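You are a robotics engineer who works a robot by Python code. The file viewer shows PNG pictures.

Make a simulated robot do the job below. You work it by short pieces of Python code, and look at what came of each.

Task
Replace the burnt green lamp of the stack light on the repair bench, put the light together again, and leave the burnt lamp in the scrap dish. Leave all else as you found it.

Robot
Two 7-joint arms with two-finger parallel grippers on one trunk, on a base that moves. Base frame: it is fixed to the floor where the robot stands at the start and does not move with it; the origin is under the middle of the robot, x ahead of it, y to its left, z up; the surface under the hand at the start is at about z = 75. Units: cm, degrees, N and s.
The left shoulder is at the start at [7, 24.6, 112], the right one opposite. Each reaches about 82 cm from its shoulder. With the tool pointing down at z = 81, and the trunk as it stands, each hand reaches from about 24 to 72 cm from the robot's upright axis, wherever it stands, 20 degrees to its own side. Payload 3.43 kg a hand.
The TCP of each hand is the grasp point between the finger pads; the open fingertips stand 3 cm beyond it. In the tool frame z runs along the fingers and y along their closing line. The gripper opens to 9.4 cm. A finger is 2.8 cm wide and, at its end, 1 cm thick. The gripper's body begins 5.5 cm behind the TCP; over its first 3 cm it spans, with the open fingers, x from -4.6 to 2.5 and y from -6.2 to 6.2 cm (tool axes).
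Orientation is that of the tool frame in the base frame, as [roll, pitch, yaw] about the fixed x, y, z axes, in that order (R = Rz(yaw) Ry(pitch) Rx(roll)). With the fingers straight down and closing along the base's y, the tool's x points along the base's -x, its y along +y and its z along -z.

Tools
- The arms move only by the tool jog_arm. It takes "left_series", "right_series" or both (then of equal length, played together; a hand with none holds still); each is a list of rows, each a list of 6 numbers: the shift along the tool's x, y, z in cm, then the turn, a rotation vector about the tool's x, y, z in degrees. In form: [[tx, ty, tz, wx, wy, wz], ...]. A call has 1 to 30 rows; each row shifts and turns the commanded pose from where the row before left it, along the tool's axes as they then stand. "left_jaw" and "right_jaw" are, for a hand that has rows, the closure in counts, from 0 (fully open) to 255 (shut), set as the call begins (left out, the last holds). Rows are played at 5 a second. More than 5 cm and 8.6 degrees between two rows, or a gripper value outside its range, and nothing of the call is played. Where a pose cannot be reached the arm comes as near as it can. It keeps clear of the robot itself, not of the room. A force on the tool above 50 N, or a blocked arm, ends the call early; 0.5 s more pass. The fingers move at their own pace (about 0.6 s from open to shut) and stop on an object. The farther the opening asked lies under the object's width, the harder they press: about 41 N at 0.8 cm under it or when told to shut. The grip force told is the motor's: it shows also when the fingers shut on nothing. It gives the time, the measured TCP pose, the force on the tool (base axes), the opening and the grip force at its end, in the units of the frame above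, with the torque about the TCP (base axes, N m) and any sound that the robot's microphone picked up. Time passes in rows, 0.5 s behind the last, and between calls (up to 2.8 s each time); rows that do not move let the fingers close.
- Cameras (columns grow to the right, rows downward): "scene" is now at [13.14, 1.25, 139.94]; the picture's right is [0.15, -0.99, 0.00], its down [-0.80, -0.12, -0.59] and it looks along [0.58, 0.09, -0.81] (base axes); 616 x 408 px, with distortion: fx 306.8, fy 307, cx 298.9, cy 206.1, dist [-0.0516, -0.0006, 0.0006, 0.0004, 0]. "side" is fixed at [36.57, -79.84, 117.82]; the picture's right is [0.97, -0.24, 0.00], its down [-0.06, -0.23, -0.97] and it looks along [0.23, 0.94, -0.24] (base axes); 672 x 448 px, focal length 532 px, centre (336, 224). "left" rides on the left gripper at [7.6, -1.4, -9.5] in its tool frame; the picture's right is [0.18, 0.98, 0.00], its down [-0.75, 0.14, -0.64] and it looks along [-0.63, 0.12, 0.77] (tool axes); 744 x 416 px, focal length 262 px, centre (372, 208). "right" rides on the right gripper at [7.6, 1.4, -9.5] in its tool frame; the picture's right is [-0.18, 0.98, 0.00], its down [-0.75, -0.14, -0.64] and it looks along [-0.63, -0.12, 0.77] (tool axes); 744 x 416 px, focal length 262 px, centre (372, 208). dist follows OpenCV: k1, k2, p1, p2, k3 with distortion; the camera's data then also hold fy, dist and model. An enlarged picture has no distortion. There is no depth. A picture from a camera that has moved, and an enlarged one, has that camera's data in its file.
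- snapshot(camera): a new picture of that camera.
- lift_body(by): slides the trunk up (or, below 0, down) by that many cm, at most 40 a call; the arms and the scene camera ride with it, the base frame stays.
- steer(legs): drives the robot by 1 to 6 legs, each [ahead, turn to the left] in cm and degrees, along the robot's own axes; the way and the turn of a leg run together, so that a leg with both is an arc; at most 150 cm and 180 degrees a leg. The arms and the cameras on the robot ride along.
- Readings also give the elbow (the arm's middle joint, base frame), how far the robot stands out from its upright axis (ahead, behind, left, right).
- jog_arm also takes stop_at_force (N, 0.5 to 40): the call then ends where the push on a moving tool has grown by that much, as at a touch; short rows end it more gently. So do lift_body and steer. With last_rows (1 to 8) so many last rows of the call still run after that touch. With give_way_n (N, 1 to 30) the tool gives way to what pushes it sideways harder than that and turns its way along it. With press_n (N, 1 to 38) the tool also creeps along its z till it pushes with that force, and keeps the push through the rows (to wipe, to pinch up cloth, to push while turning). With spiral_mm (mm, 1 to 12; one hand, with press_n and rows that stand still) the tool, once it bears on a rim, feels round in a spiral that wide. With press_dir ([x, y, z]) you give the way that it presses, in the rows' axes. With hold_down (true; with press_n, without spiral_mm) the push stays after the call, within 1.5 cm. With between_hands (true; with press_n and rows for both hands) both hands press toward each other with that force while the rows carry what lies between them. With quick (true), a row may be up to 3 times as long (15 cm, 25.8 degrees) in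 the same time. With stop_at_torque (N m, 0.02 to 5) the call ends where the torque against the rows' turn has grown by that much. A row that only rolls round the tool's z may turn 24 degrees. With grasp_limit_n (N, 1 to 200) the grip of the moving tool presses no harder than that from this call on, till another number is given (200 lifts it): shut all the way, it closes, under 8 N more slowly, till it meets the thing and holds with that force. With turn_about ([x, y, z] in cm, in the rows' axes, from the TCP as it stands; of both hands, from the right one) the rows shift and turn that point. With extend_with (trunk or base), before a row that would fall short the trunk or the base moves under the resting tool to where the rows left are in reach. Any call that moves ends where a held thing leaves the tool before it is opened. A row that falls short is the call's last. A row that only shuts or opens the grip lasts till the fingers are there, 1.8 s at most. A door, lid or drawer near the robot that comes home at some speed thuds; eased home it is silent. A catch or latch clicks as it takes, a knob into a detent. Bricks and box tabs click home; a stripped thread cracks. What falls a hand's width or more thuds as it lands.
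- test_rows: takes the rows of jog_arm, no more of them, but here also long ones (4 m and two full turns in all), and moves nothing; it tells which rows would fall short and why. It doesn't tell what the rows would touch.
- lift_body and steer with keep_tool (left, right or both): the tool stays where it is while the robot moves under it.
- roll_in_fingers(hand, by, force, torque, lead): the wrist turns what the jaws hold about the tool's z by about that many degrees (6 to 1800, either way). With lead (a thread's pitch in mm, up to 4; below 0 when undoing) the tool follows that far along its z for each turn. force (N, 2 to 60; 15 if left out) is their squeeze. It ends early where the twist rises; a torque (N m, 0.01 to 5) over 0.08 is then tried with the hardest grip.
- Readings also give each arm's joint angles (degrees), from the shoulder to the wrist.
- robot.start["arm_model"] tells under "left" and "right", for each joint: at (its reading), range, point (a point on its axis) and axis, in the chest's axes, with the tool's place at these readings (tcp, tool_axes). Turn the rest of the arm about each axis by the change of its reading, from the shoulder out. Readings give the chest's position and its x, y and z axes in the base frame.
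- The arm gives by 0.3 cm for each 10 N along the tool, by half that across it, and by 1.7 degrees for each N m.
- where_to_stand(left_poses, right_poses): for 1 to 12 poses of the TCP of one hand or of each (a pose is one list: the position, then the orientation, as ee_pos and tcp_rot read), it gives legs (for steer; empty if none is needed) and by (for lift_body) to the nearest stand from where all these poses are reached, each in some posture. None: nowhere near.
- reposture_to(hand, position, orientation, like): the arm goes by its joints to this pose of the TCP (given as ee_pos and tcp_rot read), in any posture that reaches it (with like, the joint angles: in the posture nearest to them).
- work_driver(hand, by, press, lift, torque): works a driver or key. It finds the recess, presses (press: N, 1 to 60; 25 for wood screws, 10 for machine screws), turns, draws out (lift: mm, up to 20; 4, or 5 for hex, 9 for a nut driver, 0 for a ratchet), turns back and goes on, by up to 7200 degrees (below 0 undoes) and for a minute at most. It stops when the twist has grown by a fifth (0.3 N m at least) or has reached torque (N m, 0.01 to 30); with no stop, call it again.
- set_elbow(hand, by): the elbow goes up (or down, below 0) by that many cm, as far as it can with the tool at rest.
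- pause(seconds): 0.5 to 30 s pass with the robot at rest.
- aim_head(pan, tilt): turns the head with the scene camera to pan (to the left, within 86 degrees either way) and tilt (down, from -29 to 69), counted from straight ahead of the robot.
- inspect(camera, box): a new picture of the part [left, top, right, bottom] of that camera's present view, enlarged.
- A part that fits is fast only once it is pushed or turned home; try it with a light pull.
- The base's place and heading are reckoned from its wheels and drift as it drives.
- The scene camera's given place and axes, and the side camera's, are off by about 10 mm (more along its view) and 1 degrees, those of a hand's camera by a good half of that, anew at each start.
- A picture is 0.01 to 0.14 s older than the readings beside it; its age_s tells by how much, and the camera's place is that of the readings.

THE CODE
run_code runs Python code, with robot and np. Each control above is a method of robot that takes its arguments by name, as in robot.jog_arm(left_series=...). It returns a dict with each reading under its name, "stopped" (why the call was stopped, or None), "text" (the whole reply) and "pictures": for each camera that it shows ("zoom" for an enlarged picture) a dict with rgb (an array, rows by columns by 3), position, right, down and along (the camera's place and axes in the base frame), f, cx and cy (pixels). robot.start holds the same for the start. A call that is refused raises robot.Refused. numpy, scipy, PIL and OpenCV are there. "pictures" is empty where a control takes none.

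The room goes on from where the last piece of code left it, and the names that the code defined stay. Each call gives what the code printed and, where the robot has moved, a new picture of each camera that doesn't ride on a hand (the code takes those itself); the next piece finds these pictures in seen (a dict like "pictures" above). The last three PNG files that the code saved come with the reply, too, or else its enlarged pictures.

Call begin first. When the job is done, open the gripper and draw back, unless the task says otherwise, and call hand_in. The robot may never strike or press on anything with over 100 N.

Request:
begin()

```text
The code runs in /workdir/runs/start0.
t: 0.0
left_ee_pos: [44.57, 37.73, 125.08]
left_tcp_rot: [179.9, 0.0, -179.9]
left_contact_force: [0.1, -1.1, 0.3]
left_torque: [-0.03, 0.01, 0.01]
left_finger_gap: 9.4
left_grip_force: 0.1
left_joint angles: [169.6, -6.1, -28.9, 81.6, 47.1, -112.4, 9.4]
left_elbow: [14.9, 23.22, 140.07]
right_ee_pos: [49.74, -3.27, 127.32]
right_tcp_rot: [-180.0, 0.1, 180.0]
right_contact_force: [0.1, 0.9, -0.3]
right_torque: [-0.03, -0.01, 0.05]
right_finger_gap: 9.39
right_grip_force: 0.0
right_joint angles: [152.9, -6.3, 35.1, 51.7, 35.0, -128.0, 77.6]
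right_elbow: [22.25, -19.65, 136.27]
trunk travel left (down, up): [-70.0, 14.0]
robot x, y, heading: [0.13, 0.17, -0.0]
stands out: [55.0, 27.2, 44.1, 30.9]
chest position: [-0.02, 0.01, 111.95]
chest axes: [[1.0, 0.0, -0.0001], [0.0, 1.0, -0.0001], [0.0001, 0.0001, 1.0]]
head pan, tilt: [8.6, 53.9]
at 0 s; pictures: scene, side
```

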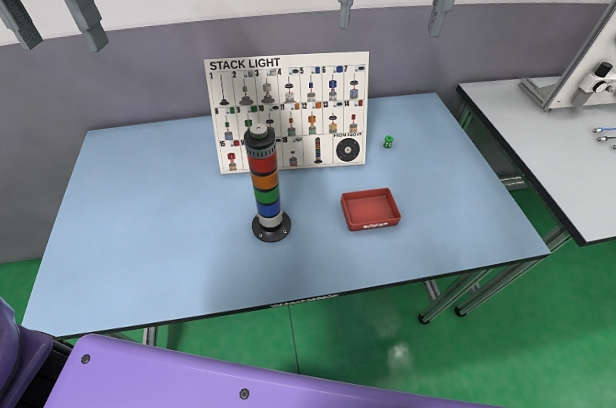

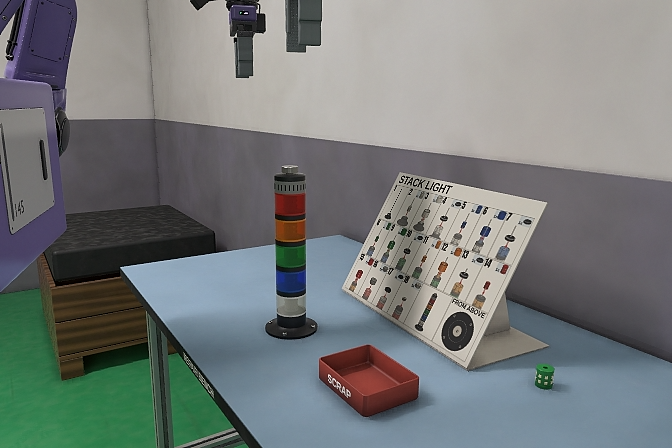

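```python
r=robot.inspect(camera="scene", box=[195,45,385,180])
r=robot.inspect(camera="side", box=[335,165,555,375])
r=robot.inspect(camera="side", box=[220,155,360,350])
print(robot.start.keys())
print(robot.start['arm_model'])
```

```text
dict_keys(['stopped', 'text', 't', 'left_ee_pos', 'left_tcp_rot', 'left_contact_force', 'left_torque', 'left_finger_gap', 'left_grip_force', 'left_joint angles', 'left_elbow', 'right_ee_pos', 'right_tcp_rot', 'right_contact_force', 'right_torque', 'right_finger_gap', 'right_grip_force', 'right_joint angles', 'right_elbow', 'trunk travel left (down, up)', 'robot x, y, heading', 'stands out', 'chest position', 'chest axes', 'head pan, tilt', 'pictures', 'arm_model'])
{'left': {'at': [169.6, -6.09, -28.89, 81.62, 47.07, -112.4, 9.37], 'range': [[-66.0, 170.0], [-23.0, 147.0], [-147.0, 147.0], [2.0, 144.0], [-164.0, 164.0], [-164.0, 164.0], [-172.0, 172.0]], 'point': [[6.99, 17.7, 0.01], [6.99, 24.62, 0.01], [8.54, 23.69, 8.51], [14.76, 22.97, 28.01], [24.41, 27.37, 31.31], [44.59, 37.83, 32.14], [44.59, 37.83, 26.64]], 'axis': [[0.0, -1.0, -0.0001], [-0.9836, 0.0, 0.1804], [-0.1794, 0.1062, -0.978], [-0.4584, 0.8706, 0.1786], [-0.8873, -0.4598, -0.0362], [-0.1413, -0.8545, 0.4999], [-0.0007, -0.0002, 1.0]], 'slides': [False, False, False, False, False, False, False], 'tcp': [44.6, 37.83, 13.14], 'tool_axes': [[-1.0, 0.0, -0.0007], [0.0, 1.0, 0.0002], [0.0007, 0.0002, -1.0]]}, 'right': {'at': [152.9, -6.29, 35.1, 51.66, 34.98, -128.04, 77.63], 'range': [[-66.0, 170.0], [-23.0, 147.0], [-147.0, 147.0], [2.0, 144.0], [-164.0, 164.0], [-164.0, 164.0], [-172.0, 172.0]], 'point': [[6.99, -17.72, 0.01], [6.99, -24.64, 0.01], [10.92, -23.69, 7.69], [22.17, -19.77, 24.36], [30.81, -15.04, 29.48], [49.68, -3.3, 34.32], [49.69, -3.3, 28.82]], 'axis':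 [[0.0, -1.0, -0.0001], [0.8903, 0.0, -0.4554], [0.4527, 0.1095, 0.8849], [-0.5527, 0.8132, 0.1821], [0.8296, 0.5163, 0.2127], [0.8463, -0.1854, -0.4994], [0.0009, 0.0001, -1.0]], 'slides': [False, False, False, False, False, False, False], 'tcp': [49.7, -3.3, 15.32], 'tool_axes': [[-1.0, -0.0001, -0.0009], [-0.0001, 1.0, 0.0001], [0.0009, 0.0001, -1.0]]}}
at 0 s; pictures: 002_zoom.png, 003_zoom.png, 004_zoom.png
```

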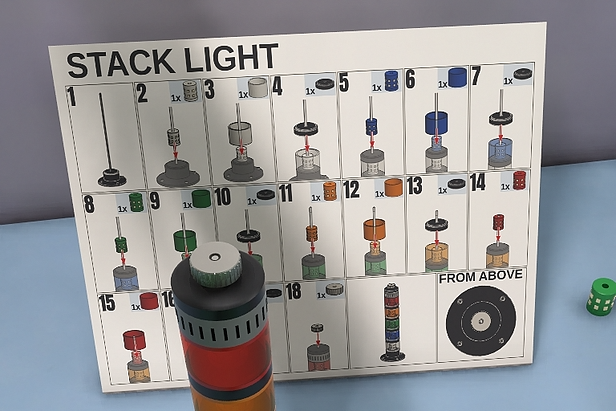

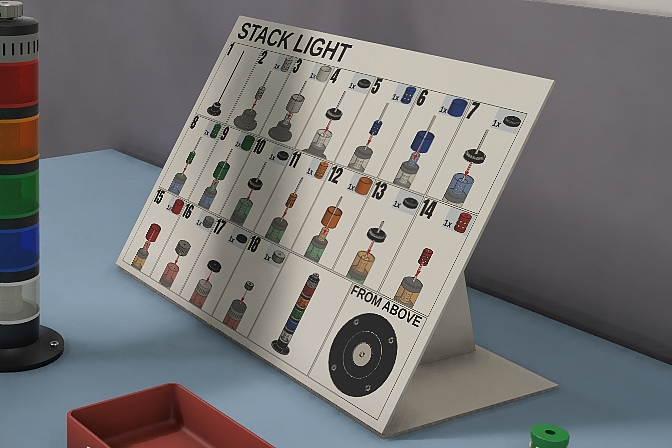

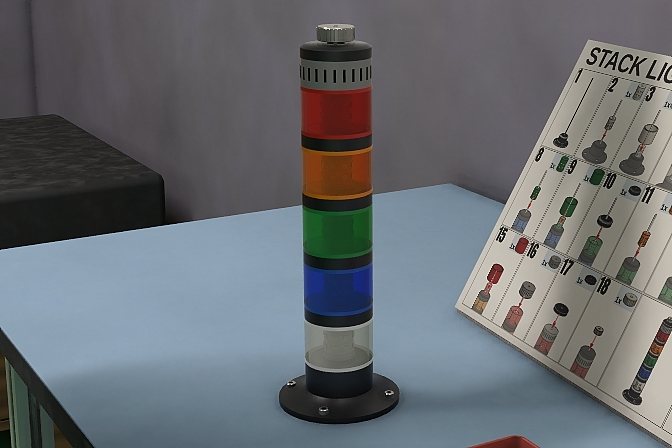

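```python
r=robot.inspect(camera="scene", box=[205,60,295,120])
r=robot.inspect(camera="scene", box=[280,60,370,120])
r=robot.inspect(camera="scene", box=[280,105,370,172])
```

```text
at 0 s; pictures: 005_zoom.png, 006_zoom.png, 007_zoom.png
```

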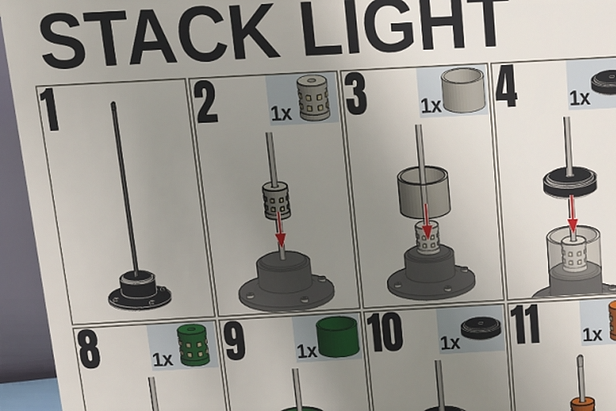

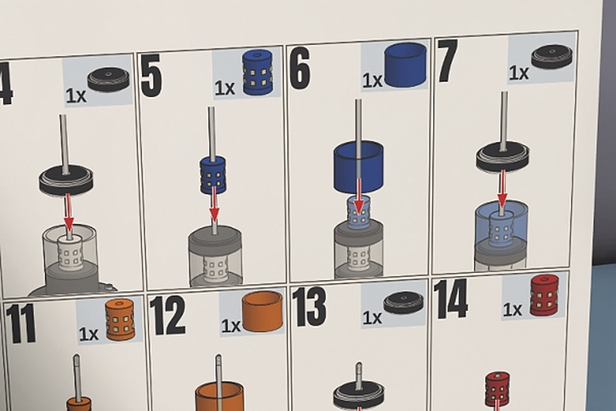

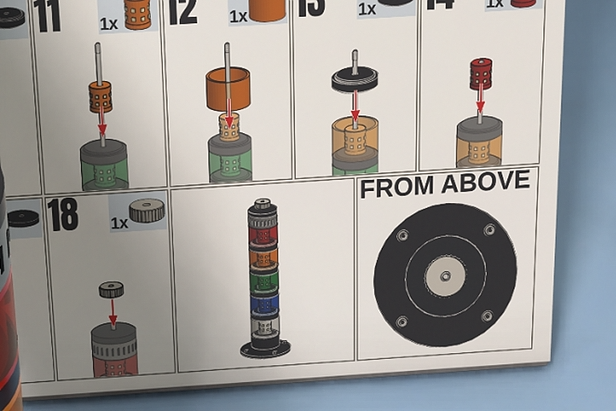

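```python
r=robot.inspect(camera="side", box=[340,240,450,330])
r=robot.inspect(camera="side", box=[245,158,335,238])
r=robot.inspect(camera="side", box=[505,350,585,405])
```

```text
at 0 s; pictures: 008_zoom.png, 009_zoom.png, 010_zoom.png
```

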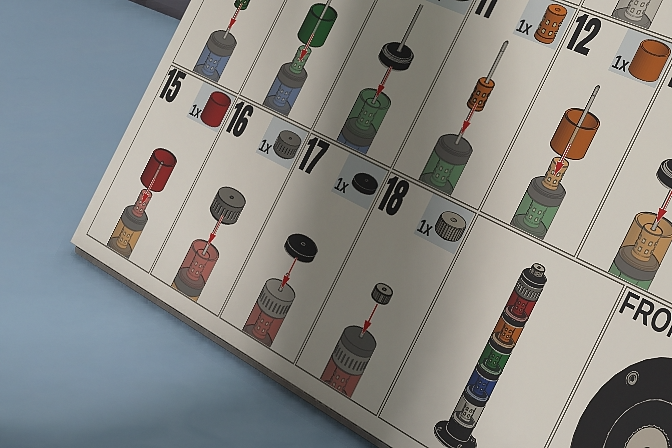

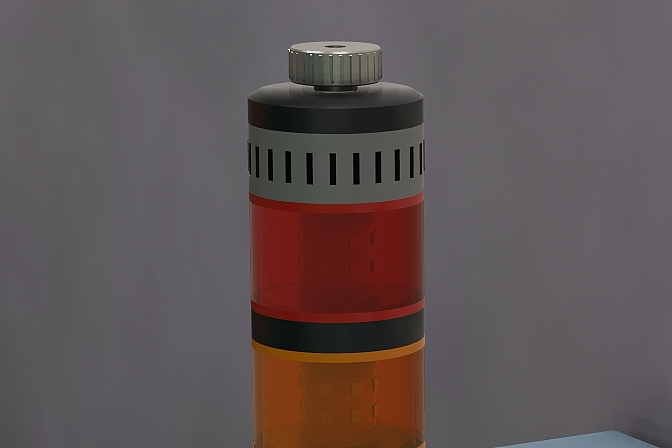

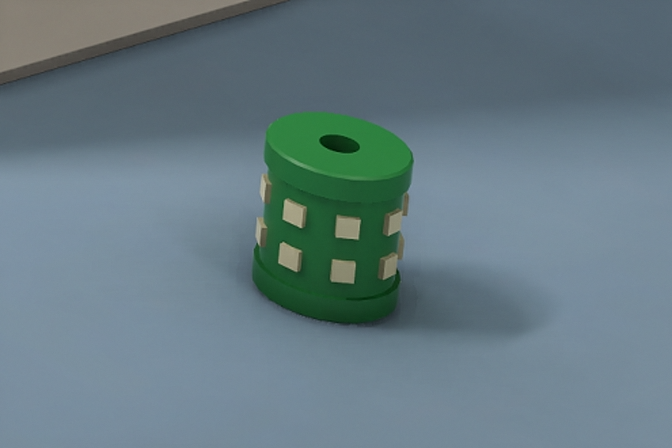

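```python
import cv2, json
from PIL import Image, ImageDraw
from scipy.spatial.transform import Rotation as Rot
np.set_printoptions(precision=3, suppress=True)
P=robot.start['pictures']
for k,v in P.items(): print(k,{a:b for a,b in v.items() if a!='rgb'})
def ray(p,u,v):
    f=p['f']; fy=p.get('fy',f)
    if p.get('dist') is not None:
        K=np.array([[f,0,p['cx']],[0,fy,p['cy']],[0,0,1.]])
        x,y=cv2.undistortPoints(np.array([[[u,v]]],float),K,np.array(p['dist'],float))[0,0]
    else:
        x,y=(u-p['cx'])/f,(v-p['cy'])/fy
    d=np.array(p['along'])+x*np.array(p['right'])+y*np.array(p['down'])
    return np.array(p['position'],float),d/np.linalg.norm(d)
def onz(p,u,v,z):
    o,d=ray(p,u,v); return o+d*(z-o[2])/d[2]
def tri(rs):
    A=np.zeros((3,3));b=np.zeros(3)
    for o,d in rs:
        M=np.eye(3)-np.outer(d,d);A+=M;b+=M@o
    x=np.linalg.solve(A,b)
    return x,[np.linalg.norm(np.cross(x-o,d)) for o,d in rs]
def proj(p,X):
    X=np.array(X,float)-np.array(p['position'])
    z=X@np.array(p['along']);x=X@np.array(p['right'])/z;y=X@np.array(p['down'])/z
    if p.get('dist') is not None:
        k1,k2,p1,p2,k3=p['dist'];r2=x*x+y*y;c=1+k1*r2+k2*r2*r2+k3*r2**3
        x,y=x*c+2*p1*x*y+p2*(r2+2*x*x),y*c+p1*(r2+2*y*y)+2*p2*x*y
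    return np.array([p['cx']+p['f']*x,p['cy']+p.get('fy',p['f'])*y]).T
S,D=P['scene'],P['side']
print('nut top',tri([ray(S,259.5,128.5),ray(D,290,166.2)]))
print('lamp top',tri([ray(S,389,138),ray(D,545.4,367.6)]))
print('base',onz(S,271.5,226.5,75.5),onz(D,291,327,75.5))
for uv in [(88,130),(436,93),(550,252),(20,338)]: print('table',onz(S,*uv,75))
for uv in [(342,194),(389,188),(401,217),(350,226)]: print('dish',onz(S,*uv,78))
for uv in [(221,174),(365,164)]: print('sheet',onz(S,*uv,75))
print(tri([ray(S,368,52),ray(D,548,202)]),tri([ray(S,205,59),ray(D,398,172)]),tri([ray(S,365,164),ray(D,468,370)]))
```

```text
scene {'position': array([ 13.14,   1.25, 139.94]), 'right': array([ 0.15 , -0.989,  0.   ]), 'down': array([-0.799, -0.121, -0.589]), 'along': array([ 0.583,  0.088, -0.808]), 'f': 306.8, 'cx': 298.9, 'cy': 206.1, 'fy': 307.0, 'dist': array([-0.052, -0.001,  0.001,  0.   ,  0.   ]), 'model': 'radial', 'age_s': 0.019}
right {'position': array([ 42.22,  -1.77, 136.84]), 'right': array([ 0.183,  0.983, -0.   ]), 'down': array([ 0.752, -0.14 ,  0.644]), 'along': array([ 0.633, -0.118, -0.765]), 'f': 262.5, 'cx': 372.0, 'cy': 208.0, 'age_s': 0.032}
left {'position': array([ 36.97,  36.34, 134.57]), 'right': array([-0.186,  0.983,  0.001]), 'down': array([0.754, 0.142, 0.641]), 'along': array([ 0.629,  0.12 , -0.768]), 'f': 262.5, 'cx': 372.0, 'cy': 208.0, 'age_s': 0.026}
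side {'position': array([ 36.57, -79.84, 117.82]), 'right': array([ 0.971, -0.238,  0.   ]), 'down': array([-0.057, -0.231, -0.971]), 'along': array([ 0.231,  0.944, -0.237]), 'f': 531.9, 'cx': 336.0, 'cy': 224.0, 'age_s': 0.029}
nut top (array([ 51.574,  13.791, 105.911]), [np.float64(0.7656039128128147), np.float64(0.7656039128128255)])
lamp top (array([ 86.412, -14.958,  77.311]), [np.float64(0.8656828179302982), np.float64(0.8656828179302953)])
base [52.407 14.083 75.5  ] [50.29  11.536 75.5  ]
table [80.414 82.352 75.   ]
table [118.398 -33.72   75.   ]
table [ 55.507 -54.456  75.   ]
table [17.539 60.933 75.   ]
dish [63.294 -2.369 78.   ]
dish [ 67.177 -14.46   78.   ]
dish [ 58.311 -17.189  78.   ]
dish [53.834 -4.926 78.   ]
sheet [67.835 32.003 75.   ]
sheet [77.929 -8.455 75.   ]
(array([ 91.249,  -4.51 , 100.854]), [np.float64(0.4067314938048565), np.float64(0.4067314938048688)]) (array([ 79.7  ,  34.355, 101.354]), [np.float64(1.0381146752360924), np.float64(1.03811467523609)]) (array([76.927, -8.44 , 74.669]), [np.float64(0.9439306563905848), np.float64(0.9439306563906137)])
at 0 s; pictures: none, as the robot has not moved
```

```python
def save(p,name):
    Image.fromarray(np.asarray(p['rgb'] if isinstance(p,dict) else p).astype(np.uint8)).save(name)
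save(P['left'],'l.png');save(P['right'],'r.png')
r=robot.inspect(camera="side", box=[185,0,345,100]); save(r['pictures']['zoom'],'g.png')
def Rg(psi,th):
    p,t=np.radians([psi,th])
    z=np.array([np.cos(t)*np.cos(p),np.cos(t)*np.sin(p),-np.sin(t)])
    x=np.array([np.sin(t)*np.cos(p),np.sin(t)*np.sin(p),np.cos(t)])
    return np.column_stack([x,np.cross(z,x),z])
def rpy(R): return Rot.from_matrix(R).as_euler('xyz',degrees=True).tolist()
def pose6(p,R): return [float(v) for v in p]+rpy(R)
for psi in (0,20,40,60):
    print(psi, robot.where_to_stand(right_poses=[pose6([51.5,13.5,z],Rg(psi,30)) for z in (89,100,112)])['text'])
print(robot.where_to_stand(right_poses=[pose6([86,-15,78],Rg(10,30))])['text'])
```

```text
0 legs: []
by: 0.0
20 legs: []
by: 0.0
40 legs: []
by: 0.0
60 legs: []
by: 0.0
legs: [[0.0, 26.6], [16.77, 0.0], [0.0, -26.6]]
by: -10.0
at 0 s; pictures: scene, side, l.png, r.png, g.png
```

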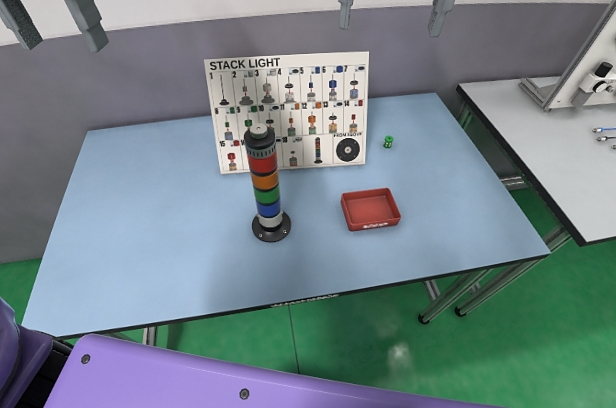

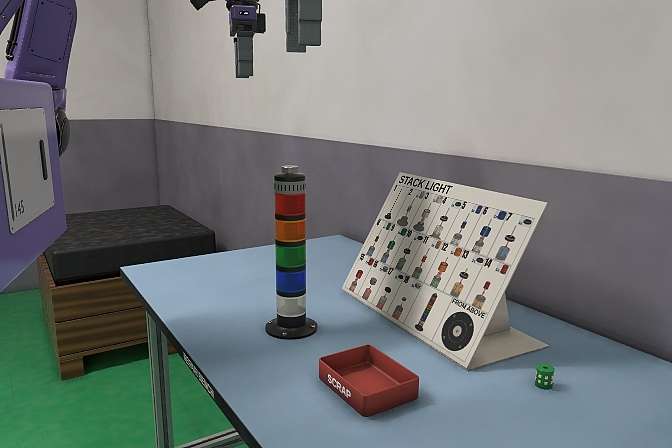

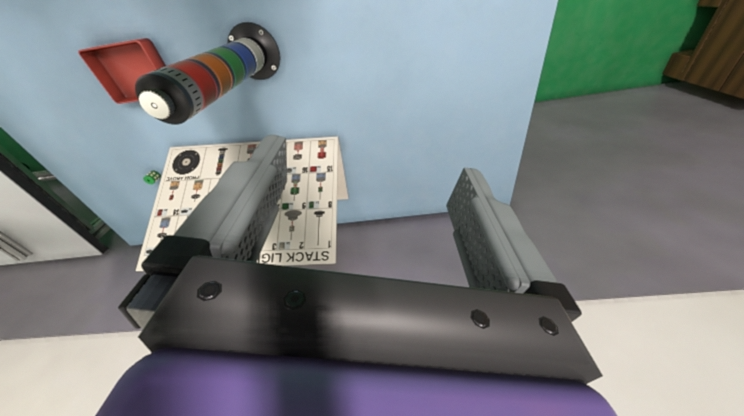

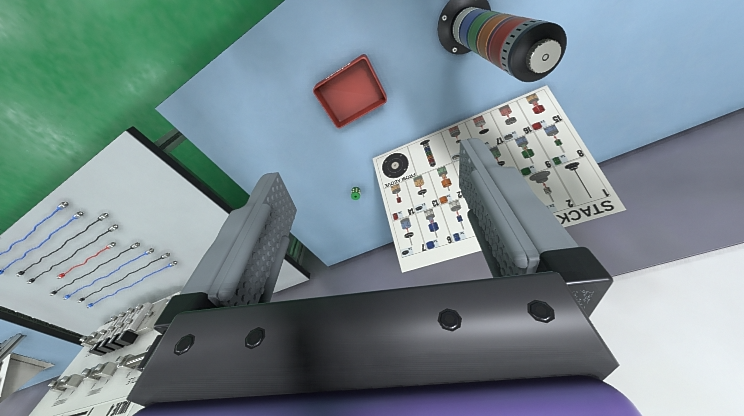

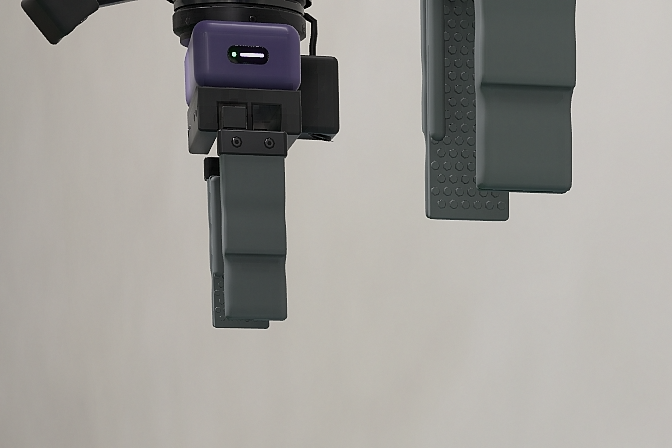

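```python
from scipy.optimize import least_squares
AM=robot.start['arm_model']
def fk(h,q):
    m=AM[h];R=np.eye(3);t=np.zeros(3);pts=[]
    for i in range(7):
        a=np.array(m['axis'][i]);a=a/np.linalg.norm(a);p=np.array(m['point'][i])
        pts.append(R@p+t)
        Ri=Rot.from_rotvec(a*np.radians(q[i]-m['at'][i])).as_matrix()
        t=R@(p-Ri@p)+t;R=R@Ri
    return R@np.array(m['tcp'])+t,R@np.array(m['tool_axes']).T,np.array(pts)
def ik(h,p,R,q0,w=0.002):
    rg=np.array(AM[h]['range']);mid=rg.mean(1);sp=(rg[:,1]-rg[:,0])/2
    def f(q):
        a,b,_=fk(h,q)
        return np.r_[a-p,20*Rot.from_matrix(b@R.T).as_rotvec(),0.05*((q-mid)/sp)**3]
    s=least_squares(f,np.clip(q0,rg[:,0]+1,rg[:,1]-1),bounds=(rg[:,0],rg[:,1]),max_nfev=60)
    return s.x,np.linalg.norm(s.fun[:6])
def iks(h,p,R,n=10):
    rg=np.array(AM[h]['range']);rs=np.random.RandomState(0);out=[]
    for i in range(n):
        q,e=ik(h,np.array(p,float),R,rs.uniform(rg[:,0],rg[:,1]))
        if e<0.1 and not any(np.abs(q-o).max()<25 for o in out): out.append(q)
    return out
# chest-frame targets for a stand turned by 18 deg
for name,p,R in [('stack psi30',[50,-3,90-112],Rg(30,30)),('stack psi60',[50,-3,90-112],Rg(60,30)),('stack top',[50,-3,110-112],Rg(45,30)),('nut',[50,-3,107-112],Rg(180,90)),('nut2',[50,-3,107-112],Rg(45,90))]:
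    print(name)
    for q in iks('right',p,R): print('  ',q.round(0),fk('right',q)[2][[3,5]].round(0).tolist())
```

```text
stack psi30
   [ 91.  42.  66. 125.  -6.  59.  75.] [[30.0, -42.0, -1.0], [36.0, -11.0, -12.0]]
   [128.  11.  30. 125. -13.  54. 130.] [[31.0, -29.0, 16.0], [36.0, -11.0, -12.0]]
   [  98.   40.   59.  125. -155.  -58.  -66.] [[31.0, -41.0, 2.0], [36.0, -11.0, -13.0]]
   [ 25.  34. 130. 125.  -9.  70.  18.] [[20.0, -39.0, -22.0], [36.0, -11.0, -13.0]]
stack psi60
   [ 97.  49.  61. 117.  32.  12.  48.] [[28.0, -45.0, 1.0], [42.0, -17.0, -12.0]]
   [  92.   50.   66.  117. -133.  -14. -136.] [[28.0, -45.0, -0.0], [42.0, -17.0, -13.0]]
   [ 54.  52. 107. 117.  53.  34.  -4.] [[24.0, -46.0, -11.0], [42.0, -17.0, -13.0]]
stack top
   [113.  52.  80. 126.  55.  45.  36.] [[26.0, -46.0, 8.0], [38.0, -15.0, 8.0]]
   [152.  36.  41. 126.  55.  15.  73.] [[21.0, -40.0, 21.0], [38.0, -15.0, 8.0]]
   [ 168.   10.   23.  126.  -65.   17. -149.] [[15.0, -29.0, 28.0], [38.0, -15.0, 7.0]]
   [ 116.   52.   77.  126. -102.  -43. -120.] [[25.0, -46.0, 8.0], [38.0, -15.0, 7.0]]
   [ 148.   39.   45.  126. -112.  -19. -106.] [[21.0, -41.0, 19.0], [38.0, -15.0, 7.0]]
   [ 57.  37. 138. 126.  30.  85.   1.] [[29.0, -40.0, -12.0], [38.0, -15.0, 7.0]]
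nut
   [ 124.   17.   69.   85.   91.  103. -152.] [[31.0, -31.0, 15.0], [50.0, -3.0, 14.0]]
   [ 125.   17.   68.   85.  -24. -102.   91.] [[31.0, -31.0, 16.0], [50.0, -3.0, 14.0]]
   [152.  -7.  30.  85.  14. -80.  55.] [[23.0, -20.0, 24.0], [50.0, -3.0, 14.0]]
   [ 106.   20.   93.   85.   62.  123. -157.] [[34.0, -32.0, 8.0], [50.0, -3.0, 14.0]]
nut2
   [120.  19.  74.  85.  85. 107. -17.] [[32.0, -31.0, 14.0], [50.0, -3.0, 14.0]]
   [ 118.   19.   78.   85.  -29. -110. -127.] [[32.0, -32.0, 13.0], [50.0, -3.0, 14.0]]
at 0 s; pictures: none, as the robot has not moved
```

```python
r=robot.steer(legs=[[0,18],[5,0]])
print(r['text'])
r=robot.aim_head(pan=-5,tilt=52)
```

```text
t: 2.8
left_ee_pos: [35.6, 51.22, 125.14]
left_tcp_rot: [179.9, 0.1, -162.3]
left_contact_force: [0.4, -0.4, -0.7]
left_torque: [0.01, 0.0, 0.01]
left_finger_gap: 9.4
left_grip_force: 0.0
left_joint angles: [169.7, -6.1, -28.9, 81.7, 47.0, -112.3, 9.3]
left_elbow: [11.7, 27.66, 140.01]
right_ee_pos: [53.04, 13.57, 127.25]
right_tcp_rot: [180.0, 0.1, -162.2]
right_contact_force: [-1.4, 0.4, 0.4]
right_torque: [0.0, 0.0, 0.02]
right_finger_gap: 9.39
right_grip_force: 0.1
right_joint angles: [152.9, -6.3, 35.1, 51.7, 34.9, -128.0, 77.6]
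right_elbow: [31.79, -10.55, 136.49]
trunk travel left (down, up): [-70.0, 14.0]
robot x, y, heading: [4.78, 1.59, 17.7]
stands out: [54.9, 27.2, 44.1, 30.9]
chest position: [4.71, 1.57, 111.97]
chest axes: [[0.9525, 0.3044, 0.001], [-0.3044, 0.9525, 0.0001], [-0.0009, -0.0004, 1.0]]
head pan, tilt: [8.6, 53.9]
at 4 s; pictures: scene, side
```

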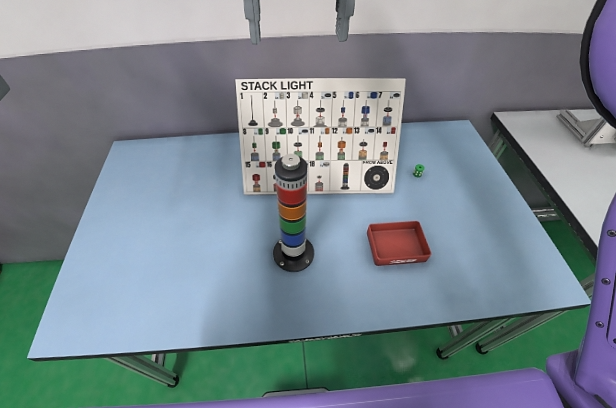

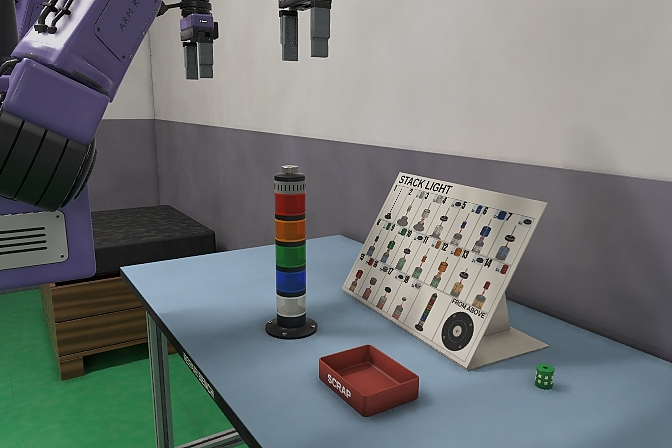

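```python
ST={'r':r}
def upd(r):
    if 'left_ee_pos' in r: ST['r']=r
    return r
def cur(h):
    r=ST['r'];return np.array(r[h+'_ee_pos'],float),Rot.from_euler('xyz',r[h+'_tcp_rot'],degrees=True).as_matrix()
def show(h):
    r=ST['r'];print(h,'t',r['t'],'p',r[h+'_ee_pos'],'rot',r[h+'_tcp_rot'],'F',r[h+'_contact_force'],'T',r[h+'_torque'],'gap',r[h+'_finger_gap'],'gf',r[h+'_grip_force'],'q',np.round(r[h+'_joint angles']).tolist(),'elb',r[h+'_elbow'],'chest z',r['chest position'][2],'stop',r['stopped'])
    for l in r['text'].split('\n'):
        if l.split(':')[0] not in r and l.strip(): print('   >>',l)
def mkrows(p0,R0,p1,R1,step=2.0,deg=6.0,n=None,ease=False):
    rv=Rot.from_matrix(R0.T@R1).as_rotvec()
    if n is None: n=max(1,int(np.ceil(max(np.linalg.norm(p1-p0)/step,np.degrees(np.linalg.norm(rv))/deg)*(1.5 if ease else 1))))
    s=np.linspace(0,1,n+1)
    if ease: s=s*s*(3-2*s)
    rows=[]
    for i in range(n):
        Ri=R0@Rot.from_rotvec(rv*s[i]).as_matrix();ds=s[i+1]-s[i]
        rows.append([float(v) for v in np.r_[Ri.T@(p1-p0)*ds,np.degrees(rv)*ds]])
    return rows
def jog(h,rows,jaw=None,**kw):
    a={h+'_series':rows}
    if jaw is not None: a[h+'_jaw']=int(jaw)
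    return upd(robot.jog_arm(**a,**kw))
def move(h,p=None,R=None,step=2.5,deg=6.0,jaw=None,ease=True,quiet=False,**kw):
    p0,R0=cur(h);p=p0 if p is None else np.array(p,float);R=R0 if R is None else R
    rows=mkrows(p0,R0,p,R,step,deg,ease=ease)
    for i in range(0,len(rows),30):
        r=jog(h,rows[i:i+30],jaw,**kw)
        if r['stopped']: break
    p1,R1=cur(h)
    if not quiet or r['stopped']:
        show(h);print('   err',p1-p,np.degrees(Rot.from_matrix(R1@R.T).as_rotvec()))
    return r
def snap(c): return robot.snapshot(camera=c)['pictures'][c]
def zoom(c,box): return robot.inspect(camera=c,box=[float(v) for v in box])['pictures']['zoom']
def zoomat(c,X,w=124,p=None):
    p=p or snap(c);u,v=proj(p,X);H,W=p['rgb'].shape[:2];hh=w*H/W
    u=np.clip(u,w/2,W-w/2);v=np.clip(v,hh/2,H-hh/2)
    return zoom(c,[round(u-w/2),round(v-hh/2),round(u+w/2),round(v+hh/2)])
NUT=np.array([51.5,13.6,105.9])
p=snap('right');save(p,'r.png')
z=zoomat('right',NUT,124,p);save(z,'z.png');print({a:b for a,b in z.items() if a!='rgb'})
r=upd(robot.pause(seconds=1));show('right');show('left')
r=upd(robot.pause(seconds=1));show('right');show('left')
```

```text
{'position': array([ 45.54,  12.72, 136.72]), 'right': array([-0.123,  0.992,  0.001]), 'down': array([0.759, 0.094, 0.644]), 'along': array([ 0.639,  0.08 , -0.765]), 'f': 1575.2, 'cx': 366.0, 'cy': 1081.0, 'age_s': 0.033}
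right t 5.0 p [53.07, 13.6, 127.25] rot [180.0, 0.0, -162.2] F [-0.2, 0.5, 0.0] T [0.0, -0.01, -0.01] gap 9.39 gf 0.0 q [153.0, -6.0, 35.0, 52.0, 35.0, -128.0, 78.0] elb [31.89, -10.66, 136.29] chest z 112.01 stop None
left t 5.0 p [35.87, 51.19, 125.06] rot [179.9, 0.0, -162.3] F [0.4, -0.4, 0.0] T [-0.01, 0.0, 0.01] gap 9.4 gf 0.0 q [170.0, -6.0, -29.0, 82.0, 47.0, -112.0, 9.0] elb [11.97, 27.7, 139.96] chest z 112.01 stop None
right t 6.0 p [53.08, 13.6, 127.25] rot [180.0, 0.0, -162.2] F [1.0, 0.0, -1.3] T [0.0, -0.01, 0.01] gap 9.39 gf 0.0 q [153.0, -6.0, 35.0, 52.0, 35.0, -128.0, 78.0] elb [31.89, -10.66, 136.29] chest z 112.01 stop None
left t 6.0 p [35.88, 51.19, 125.06] rot [179.9, 0.0, -162.3] F [0.1, 1.0, 0.6] T [-0.01, -0.01, 0.0] gap 9.4 gf 0.0 q [170.0, -6.0, -29.0, 82.0, 47.0, -112.0, 9.0] elb [11.97, 27.7, 139.96] chest z 112.01 stop None
at 6 s; pictures: scene, side, r.png, z.png
```

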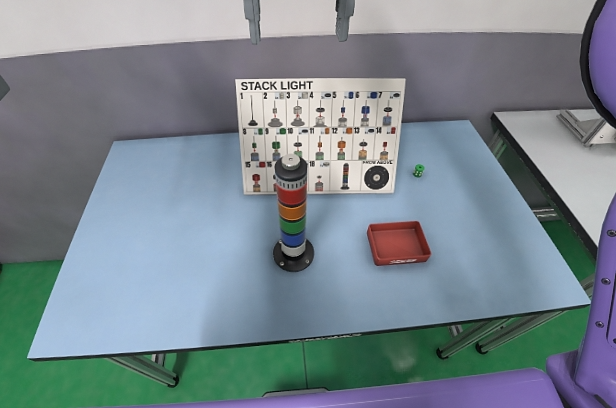

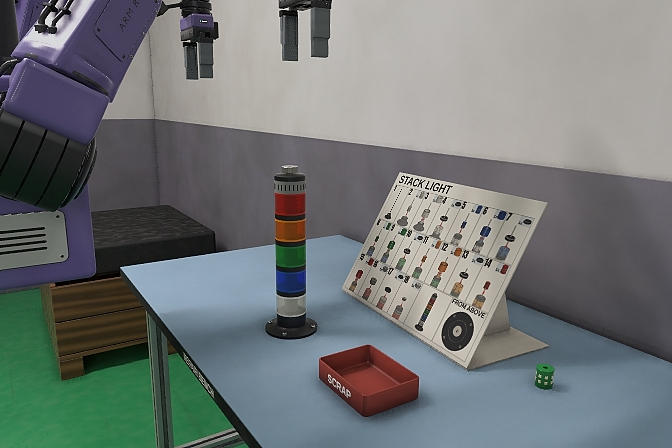

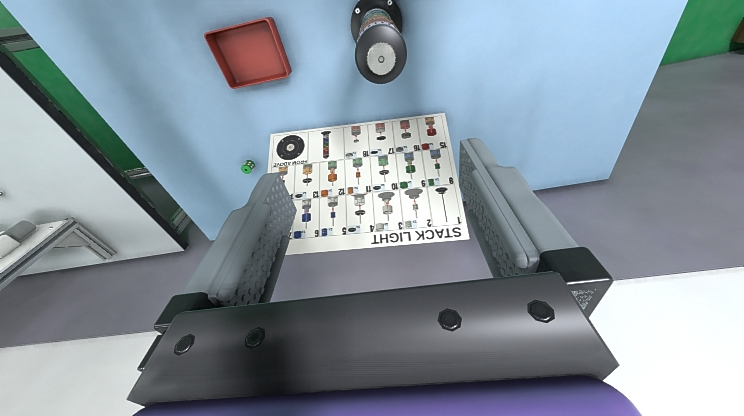

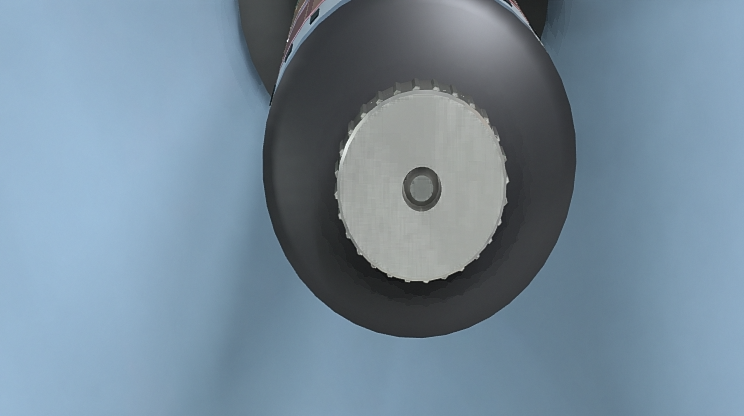

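```python
def camrel(h,p):
    tp,tR=cur(h)
    C=np.column_stack([p['right'],p['down'],p['along']])
    return tR.T@(np.array(p['position'])-tp),tR.T@C
print(camrel('right',snap('right')),camrel('left',snap('left')))
VIEWS={'right':[],'left':[]}
def grab(h,X,w=124):
    upd(robot.pause(seconds=0.5))
    p=snap(h);z=zoomat(h,X,w,p)
    VIEWS[h].append(dict(p=p,z=z,tcp=cur(h)));return z
def lookpose(R,X,s,off=(0,0)):
    return np.array(X)-R@np.array([off[0],off[1],s])
grab('right',NUT)
for psi,th,s,off in [(197.8,90,11,(-2,0)),(150,90,11,(-2,0)),(100,90,11,(-2,0)),(100,90,17,(-8,0)),(50,90,11,(-2,0)),(50,70,11,(-1,0)),(50,45,11,(-3,0))]:
    R=Rg(psi,th);p=lookpose(R,NUT,s,off)
    t=robot.test_rows(right_series=mkrows(*cur('right'),p,R,n=6))
    print(psi,th,p,t['text'][:300])
    if 'short' in t['text'] and 'no row' not in t['text'].lower(): break
    move('right',p,R,step=3,deg=8);grab('right',NUT)
```

```text
(array([ 7.439,  1.464, -9.47 ]), array([[-0.186, -0.752, -0.633],
       [ 0.983, -0.143, -0.119],
       [-0.001, -0.644,  0.765]])) (array([ 7.767, -1.462, -9.443]), array([[ 0.185, -0.753, -0.632],
       [ 0.983,  0.144,  0.116],
       [ 0.004, -0.642,  0.767]]))
197.8 90 [ 49.596  12.989 116.9  ] every row is in reach
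right t 8.0 p [49.45, 12.84, 116.91] rot [180.0, 0.1, -162.2] F [0.0, 1.4, 0.0] T [-0.02, -0.02, -0.03] gap 9.39 gf 0.1 q [162.0, -2.0, 35.0, 83.0, 20.0, -96.0, 64.0] elb [28.97, -13.44, 138.49] chest z 112.01 stop None
   err [-0.146 -0.149  0.01 ] [ 0.031 -0.095  0.   ]
150 90 [ 49.768  14.6   116.9  ] every row is in reach
right t 10.9 p [50.01, 14.84, 116.96] rot [-179.7, 0.1, 150.0] F [-0.3, 0.1, 0.5] T [-0.03, 0.01, 0.03] gap 9.39 gf 0.1 q [160.0, -6.0, 33.0, 78.0, 24.0, -98.0, 112.0] elb [29.0, -11.57, 138.26] chest z 112.02 stop None
   err [0.242 0.24  0.06 ] [-0.31   0.063 -0.   ]
100 90 [ 51.153  15.57  116.9  ] every row is in reach
right t 13.6 p [51.04, 15.52, 116.88] rot [179.6, -0.2, 99.9] F [0.1, -0.2, -0.2] T [0.02, 0.02, 0.02] gap 9.39 gf 0.1 q [161.0, -14.0, 25.0, 75.0, 34.0, -98.0, 156.0] elb [27.46, -8.64, 137.63] chest z 111.98 stop None
   err [-0.113 -0.05  -0.02 ] [ 0.266 -0.359 -0.101]
100 90 [ 50.111  21.478 122.9  ] right hand would fall short: row 5, 6 (row 5: the arm would meet the robot's body; short by 0.4 cm and 0.0 degrees; another posture of the arm reaches the last pose; with extend_with the robot looks for a place from which the rows are in reach)
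at 14 s; pictures: scene, side, 035_zoom.png, 040_zoom.png, 045_zoom.png
```

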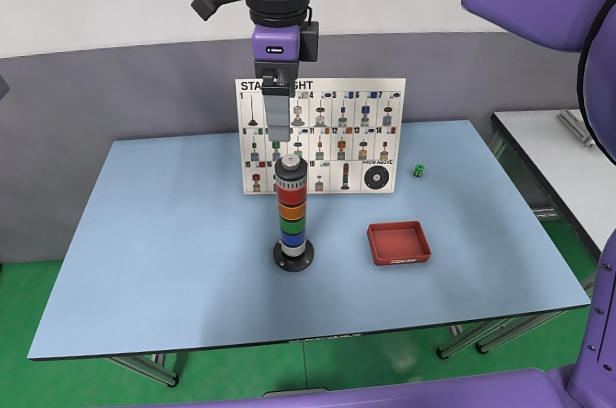

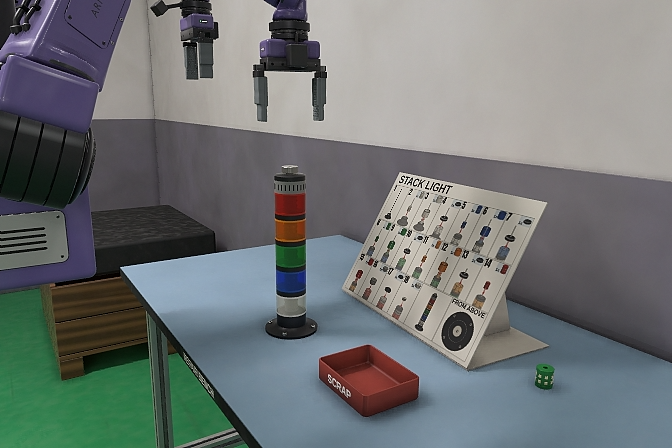

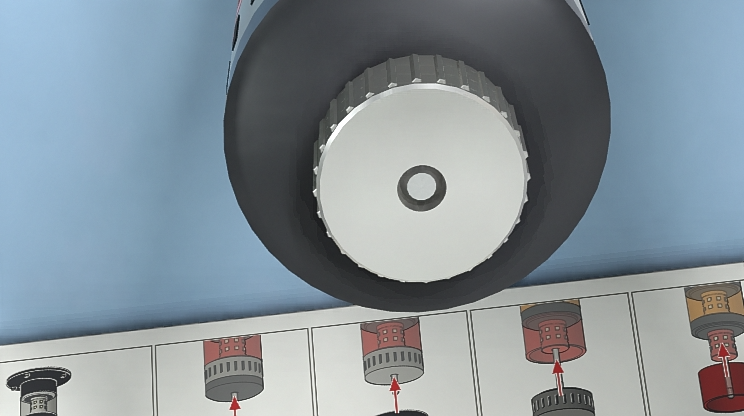

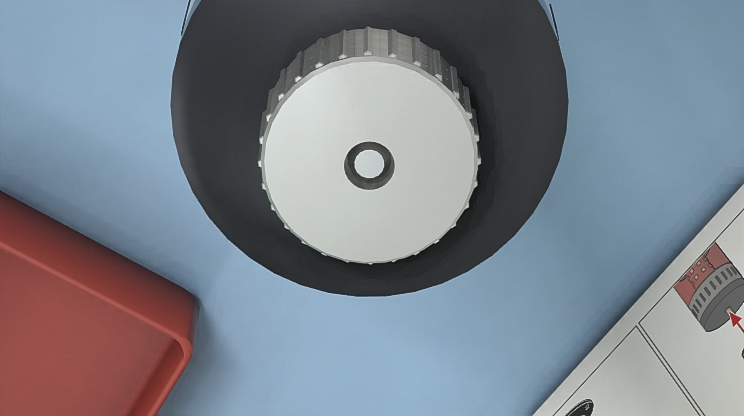

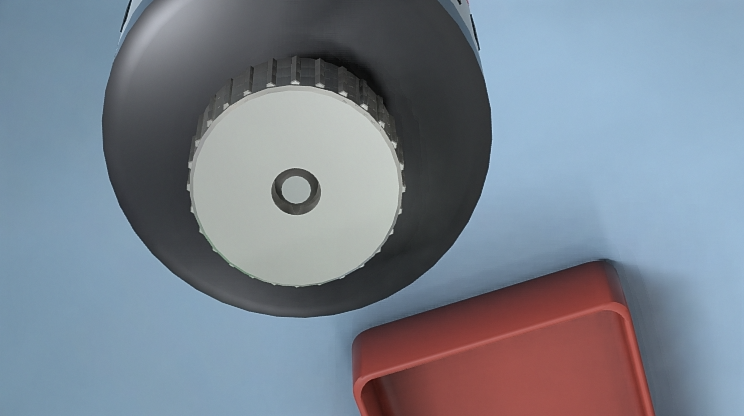

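```python
for v in VIEWS['right']:
    tp,tR=v['tcp'];p=v['z'];C=np.column_stack([p['right'],p['down'],p['along']])
    print(tR.T@(np.array(p['position'])-tp),Rot.from_matrix(tR.T@C).as_euler('xyz',degrees=True), p['position'], p['position']-np.array([7.6,1.4,-9.5])@tR.T)
print(repr(p['right']),p['right'][0],p['position'][0])
for i in range(5):
    r=jog('right',[[0,0,-1,0,0,0],[0,0,1,0,0,0],[0]*6,[0]*6]);p=snap('right');print(r['right_ee_pos'],r['right_tcp_rot'],p['position'],p['along'],r['right_joint angles'],r['chest position'])
```

```text
[ 7.439  1.464 -9.47 ] [-40.073   0.04  100.711] [ 45.55  12.72 136.72] [ 53.214  13.71  127.22 ]
[ 7.535  1.327 -9.51 ] [-39.983  -0.065 100.656] [ 41.86  11.79 126.44] [ 49.524  12.78  116.94 ]
[ 7.618  1.415 -9.463] [-39.87    0.133 100.741] [ 44.17  19.9  126.38] [ 50.042  14.832 116.903]
[ 7.562  1.437 -9.471] [-39.979  -0.019 100.634] [ 51.09  23.15 126.41] [ 51.094  15.469 116.872]
array([ 1.   , -0.013,  0.008]) 0.9999 51.09
[51.09, 15.54, 116.88] [179.5, -0.2, 99.9] [ 51.14  23.19 126.39] [-0.003 -0.639 -0.77 ] [161.1, -13.6, 25.1, 74.9, 33.6, -98.2, 155.4] [4.81, 1.56, 111.98]
[51.02, 15.54, 116.91] [179.5, -0.2, 99.9] [ 51.07  23.19 126.42] [-0.003 -0.639 -0.769] [161.2, -13.7, 25.1, 75.0, 33.7, -98.2, 155.4] [4.81, 1.55, 111.99]
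[51.17, 15.53, 116.99] [179.5, -0.2, 99.9] [ 51.17  23.23 126.54] [-0.002 -0.638 -0.77 ] [161.2, -13.7, 25.0, 74.8, 33.8, -98.4, 155.4] [4.81, 1.56, 111.98]
[51.2, 15.55, 116.97] [179.5, -0.2, 99.9] [ 51.2   23.25 126.51] [-0.002 -0.637 -0.77 ] [161.1, -13.8, 24.9, 74.8, 33.9, -98.3, 155.3] [4.81, 1.55, 111.98]
[51.18, 15.28, 116.98] [179.5, -0.2, 99.9] [ 51.15  23.13 126.48] [-0.002 -0.639 -0.769] [160.7, -12.7, 26.0, 74.8, 32.3, -98.2, 156.1] [4.82, 1.54, 112.06]
at 19 s; pictures: scene, side
```

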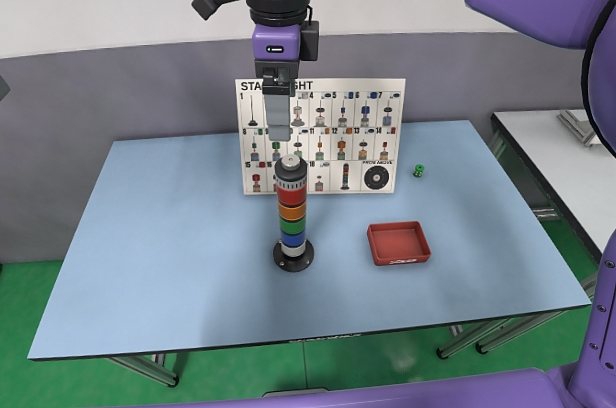

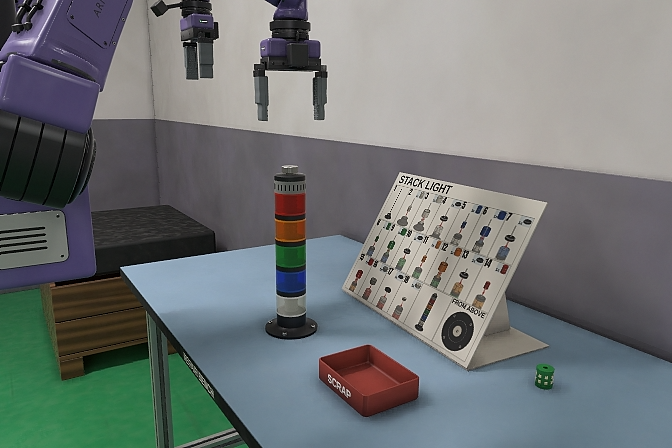

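```python
def tochest(p,R,dz=0):
    r=ST['r'];A=np.array(r['chest axes']).T;c=np.array(r['chest position'])+[0,0,dz]
    return A.T@(np.array(p,float)-c),A.T@R
HD=17.7
def W(x,y,z):
    a=np.radians(HD);return np.array([4.8+x*np.cos(a)-y*np.sin(a),1.56+x*np.sin(a)+y*np.cos(a),z])
def ikel(h,p,R,q0,ez):
    rg=np.array(AM[h]['range'])
    def f(q):
        a,b,pts=fk(h,q)
        return np.r_[a-p,20*Rot.from_matrix(b@R.T).as_rotvec(),0.02*(pts[3][2]-ez)]
    s=least_squares(f,np.clip(q0,rg[:,0]+1,rg[:,1]-1),bounds=(rg[:,0],rg[:,1]),max_nfev=80)
    return s.x,np.linalg.norm(s.fun[:6])
print(tochest(NUT,np.eye(3))[0])
for q in iks('left',[48,-3,-22],Rg(-28,30),14): print(q.round(0),fk('left',q)[2][3].round(0))
print('lamp')
for q in iks('right',*tochest([86.4,-15,78],Rg(5,30)),14): print(q.round(0),fk('right',q)[2][3].round(0))
for nm,p,psi in [('park',[55,30,-34],10),('park',[55,30,-34],-10),('park',[42,20,-34],-10),('rodtop',[48,-3,-2],-28)]:
    print(nm,p,psi)
    for q in iks('left',p,Rg(psi,30),8): print(q.round(0),fk('left',q)[2][3].round(0))
```

```text
[48.14  -2.721 -6.145]
[ 90.  29.  68. 123.  -8.  73.  76.] [34. 36. -1.]
[122.   7.  41. 123.  -2.  63. 118.] [33. 26. 13.]
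[ 110.   18.   51.  123. -147.  -67.  -44.] [34. 31.  8.]
[ 24.  21. 126. 123. -24.  79.  16.] [ 20.  33. -25.]
[  84.   31.   73.  123. -148.  -74.  -69.] [33. 37. -4.]
lamp
[73. 45. 73. 61.  1. 30. 92.] [ 28. -43.  -7.]
[  89.   -8.  -39.   61.  -16.   30. -137.] [ 36. -22.  -3.]
[  70.   45.   78.   61. -163.  -31.  -76.] [ 28. -43.  -8.]
[ 49.  43. 116.  61.   1.  33.  59.] [ 25. -42. -14.]
park [55, 30, -34] 10
[ 74.  63.  66. 111. -26.  67.  93.] [22. 49. -6.]
[ 110.  -20.  -16.  111.   -8.   65. -172.] [34. 15.  7.]
[ 113.   12.    3.  111. -157.  -69.   10.] [34. 31.  9.]
park [55, 30, -34] -10
[ 70.  71.  70. 110. -28.  37.  97.] [18. 51. -5.]
[ 106.  -16.  -24.  110.  -38.   78. -172.] [35. 18.  5.]
[108.  51.  20. 109. 164. -48. -25.] [26. 46.  3.]
park [42, 20, -34] -10
[158. 130. -26. 132. -35.  50.  48.] [  2.  46. -19.]
[ 66.  68.  60. 132. -46.  70.  88.] [19. 50. -7.]
[ 111.    1.    4.  132. -157.  -96.   22.] [35. 25.  8.]
rodtop [48, -3, -2] -28
[115.  33.  82. 126.  30.  73.  61.] [31. 38. 11.]
[148.  21.  55. 126.  44.  46.  91.] [23. 33. 23.]
[ 116.   33.   81.  126. -109.  -72.  -78.] [30. 38. 11.]
at 19 s; pictures: none, as the robot has not moved
```

```python
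def repost(h,p,R,like=None):
    a=dict(hand=h,position=[float(v) for v in p],orientation=rpy(R))
    if like is not None: a['like']=[float(v) for v in like]
    r=upd(robot.reposture_to(**a));show(h);return r
move('right',W(54,-34,122),Rg(150,90),step=4,deg=8)
p,R=W(58,-34,116),Rg(HD+5,35)
q,e=ikel('right',*tochest(p,R),[91,42,66,110,-6,50,75],3);print(q,e)
repost('right',p,R,q)
```

```text
right t 21.6 p [66.49, -14.32, 121.97] rot [180.0, -0.2, 149.7] F [0.6, -0.4, 0.3] T [-0.06, 0.01, -0.01] gap 9.39 gf 0.1 q [155.0, 23.0, 18.0, 65.0, 11.0, -117.0, 92.0] elb [35.52, -25.6, 135.37] chest z 112.06 stop None
   err [-0.091  0.093 -0.03 ] [ 0.1    0.173 -0.3  ]
[106.189  76.86   97.116 112.117  52.076  74.024  14.217] 6.475588378576866e-14
right t 25.9 p [70.49, -13.19, 116.04] rot [-179.8, -55.0, 22.7] F [-0.4, 1.3, 0.2] T [-0.01, 0.01, 0.02] gap 9.39 gf 0.1 q [110.0, 77.0, 94.0, 112.0, 53.0, 73.0, 14.0] elb [35.71, -43.48, 115.41] chest z 111.96 stop None
at 26 s; pictures: scene, side
```

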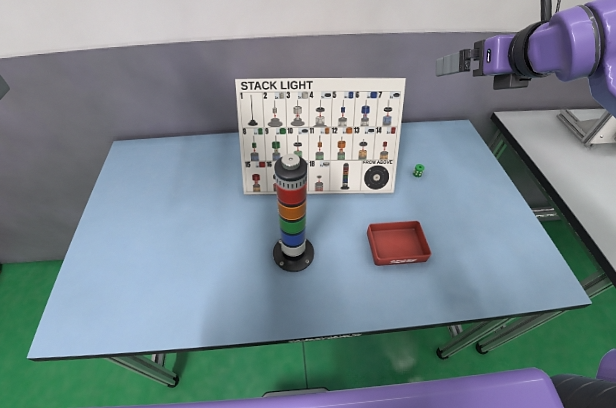

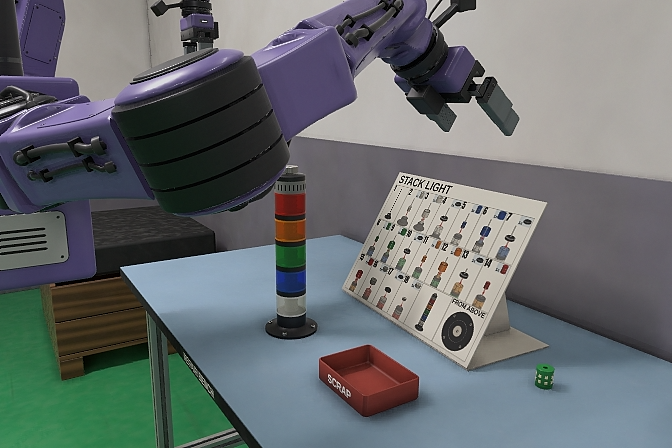

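```python
def ok(h,p,R):
    t=robot.test_rows(**{h+'_series':mkrows(*cur(h),np.array(p,float),R,n=8)})['text']
    if 'every row is in reach' not in t: print('NOT OK',p,t);return False
    return True
for psi,th,s,off in [(65,35,16,(-6,0)),(65,30,9,(-4,0)),(85,30,9,(-4,2)),(50,50,9,(-2,-2)),(65,20,12,(-6,0))]:
    R=Rg(psi,th);p=lookpose(R,NUT,s,off);print(p)
    if not ok('right',p,R): continue
    move('right',p,R,step=3,deg=8);grab('right',NUT)
def rect(p,c,z,half=2.0,n=240):
    g=np.linspace(-half,half,n)
    X=np.stack([c[0]+g[None,:]+0*g[:,None],c[1]-g[:,None]+0*g[None,:],np.full((n,n),z)],-1).reshape(-1,3)
    uv=proj(p,X).reshape(n,n,2).astype(np.float32)
    return cv2.remap(np.asarray(p['rgb']).astype(np.uint8),uv[...,0],uv[...,1],cv2.INTER_LINEAR),g
def mosaic(ts,cols=3):
    ts=list(ts)
    while len(ts)%cols: ts.append(np.zeros_like(ts[0]))
    return np.vstack([np.hstack(ts[i:i+cols]) for i in range(0,len(ts),cols)])
save(mosaic([rect(v['z'],NUT,NUT[2],2.5)[0] for v in VIEWS['right']]),'m.png')
```

```text
[ 47.415   4.841 119.992]
right t 29.4 p [47.37, 4.93, 119.75] rot [179.5, -54.9, 65.1] F [0.1, -0.1, 0.2] T [-0.01, -0.01, 0.01] gap 9.39 gf 0.0 q [114.0, 67.0, 104.0, 133.0, 80.0, 70.0, 10.0] elb [38.48, -40.17, 118.71] chest z 111.98 stop None
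   err [-0.045  0.089 -0.242] [-0.212 -0.218 -0.309]
[ 49.051   8.349 113.864]
right t 31.1 p [49.13, 8.27, 113.98] rot [-179.7, -60.2, 64.9] F [0.1, 0.7, 0.0] T [0.05, -0.03, 0.0] gap 9.39 gf 0.0 q [106.0, 66.0, 98.0, 136.0, 66.0, 55.0, 21.0] elb [39.8, -39.39, 116.52] chest z 111.98 stop None
   err [ 0.079 -0.079  0.116] [0.245 0.051 0.16 ]
[ 49.003   8.002 113.864]
right t 32.8 p [48.98, 7.99, 113.86] rot [179.7, -59.7, 85.3] F [0.0, -1.0, 0.1] T [0.03, -0.01, 0.02] gap 9.39 gf 0.1 q [100.0, 67.0, 101.0, 128.0, 98.0, 51.0, -19.0] elb [40.01, -39.8, 115.24] chest z 111.98 stop None
   err [-0.023 -0.012 -0.004] [-0.312 -0.125  0.041]
[ 50.298   9.056 114.08 ]
right t 35.4 p [50.28, 8.92, 114.07] rot [-180.0, -40.3, 49.7] F [-0.1, -0.5, 0.3] T [-0.01, 0.0, 0.02] gap 9.39 gf 0.2 q [119.0, 50.0, 92.0, 124.0, 66.0, 83.0, 24.0] elb [42.37, -33.34, 122.17] chest z 112.21 stop None
   err [-0.018 -0.136 -0.01 ] [ 0.229 -0.193 -0.3  ]
[ 47.602   5.24  115.642]
right t 38.0 p [47.65, 5.33, 115.77] rot [-179.0, -70.0, 64.4] F [0.8, -0.4, 0.4] T [0.05, 0.04, -0.01] gap 9.39 gf 0.0 q [106.0, 77.0, 98.0, 144.0, 65.0, 43.0, 26.0] elb [35.86, -43.45, 114.92] chest z 112.21 stop None
   err [0.048 0.09  0.128] [0.146 0.309 0.34 ]
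at 39 s; pictures: scene, side, m.png
```

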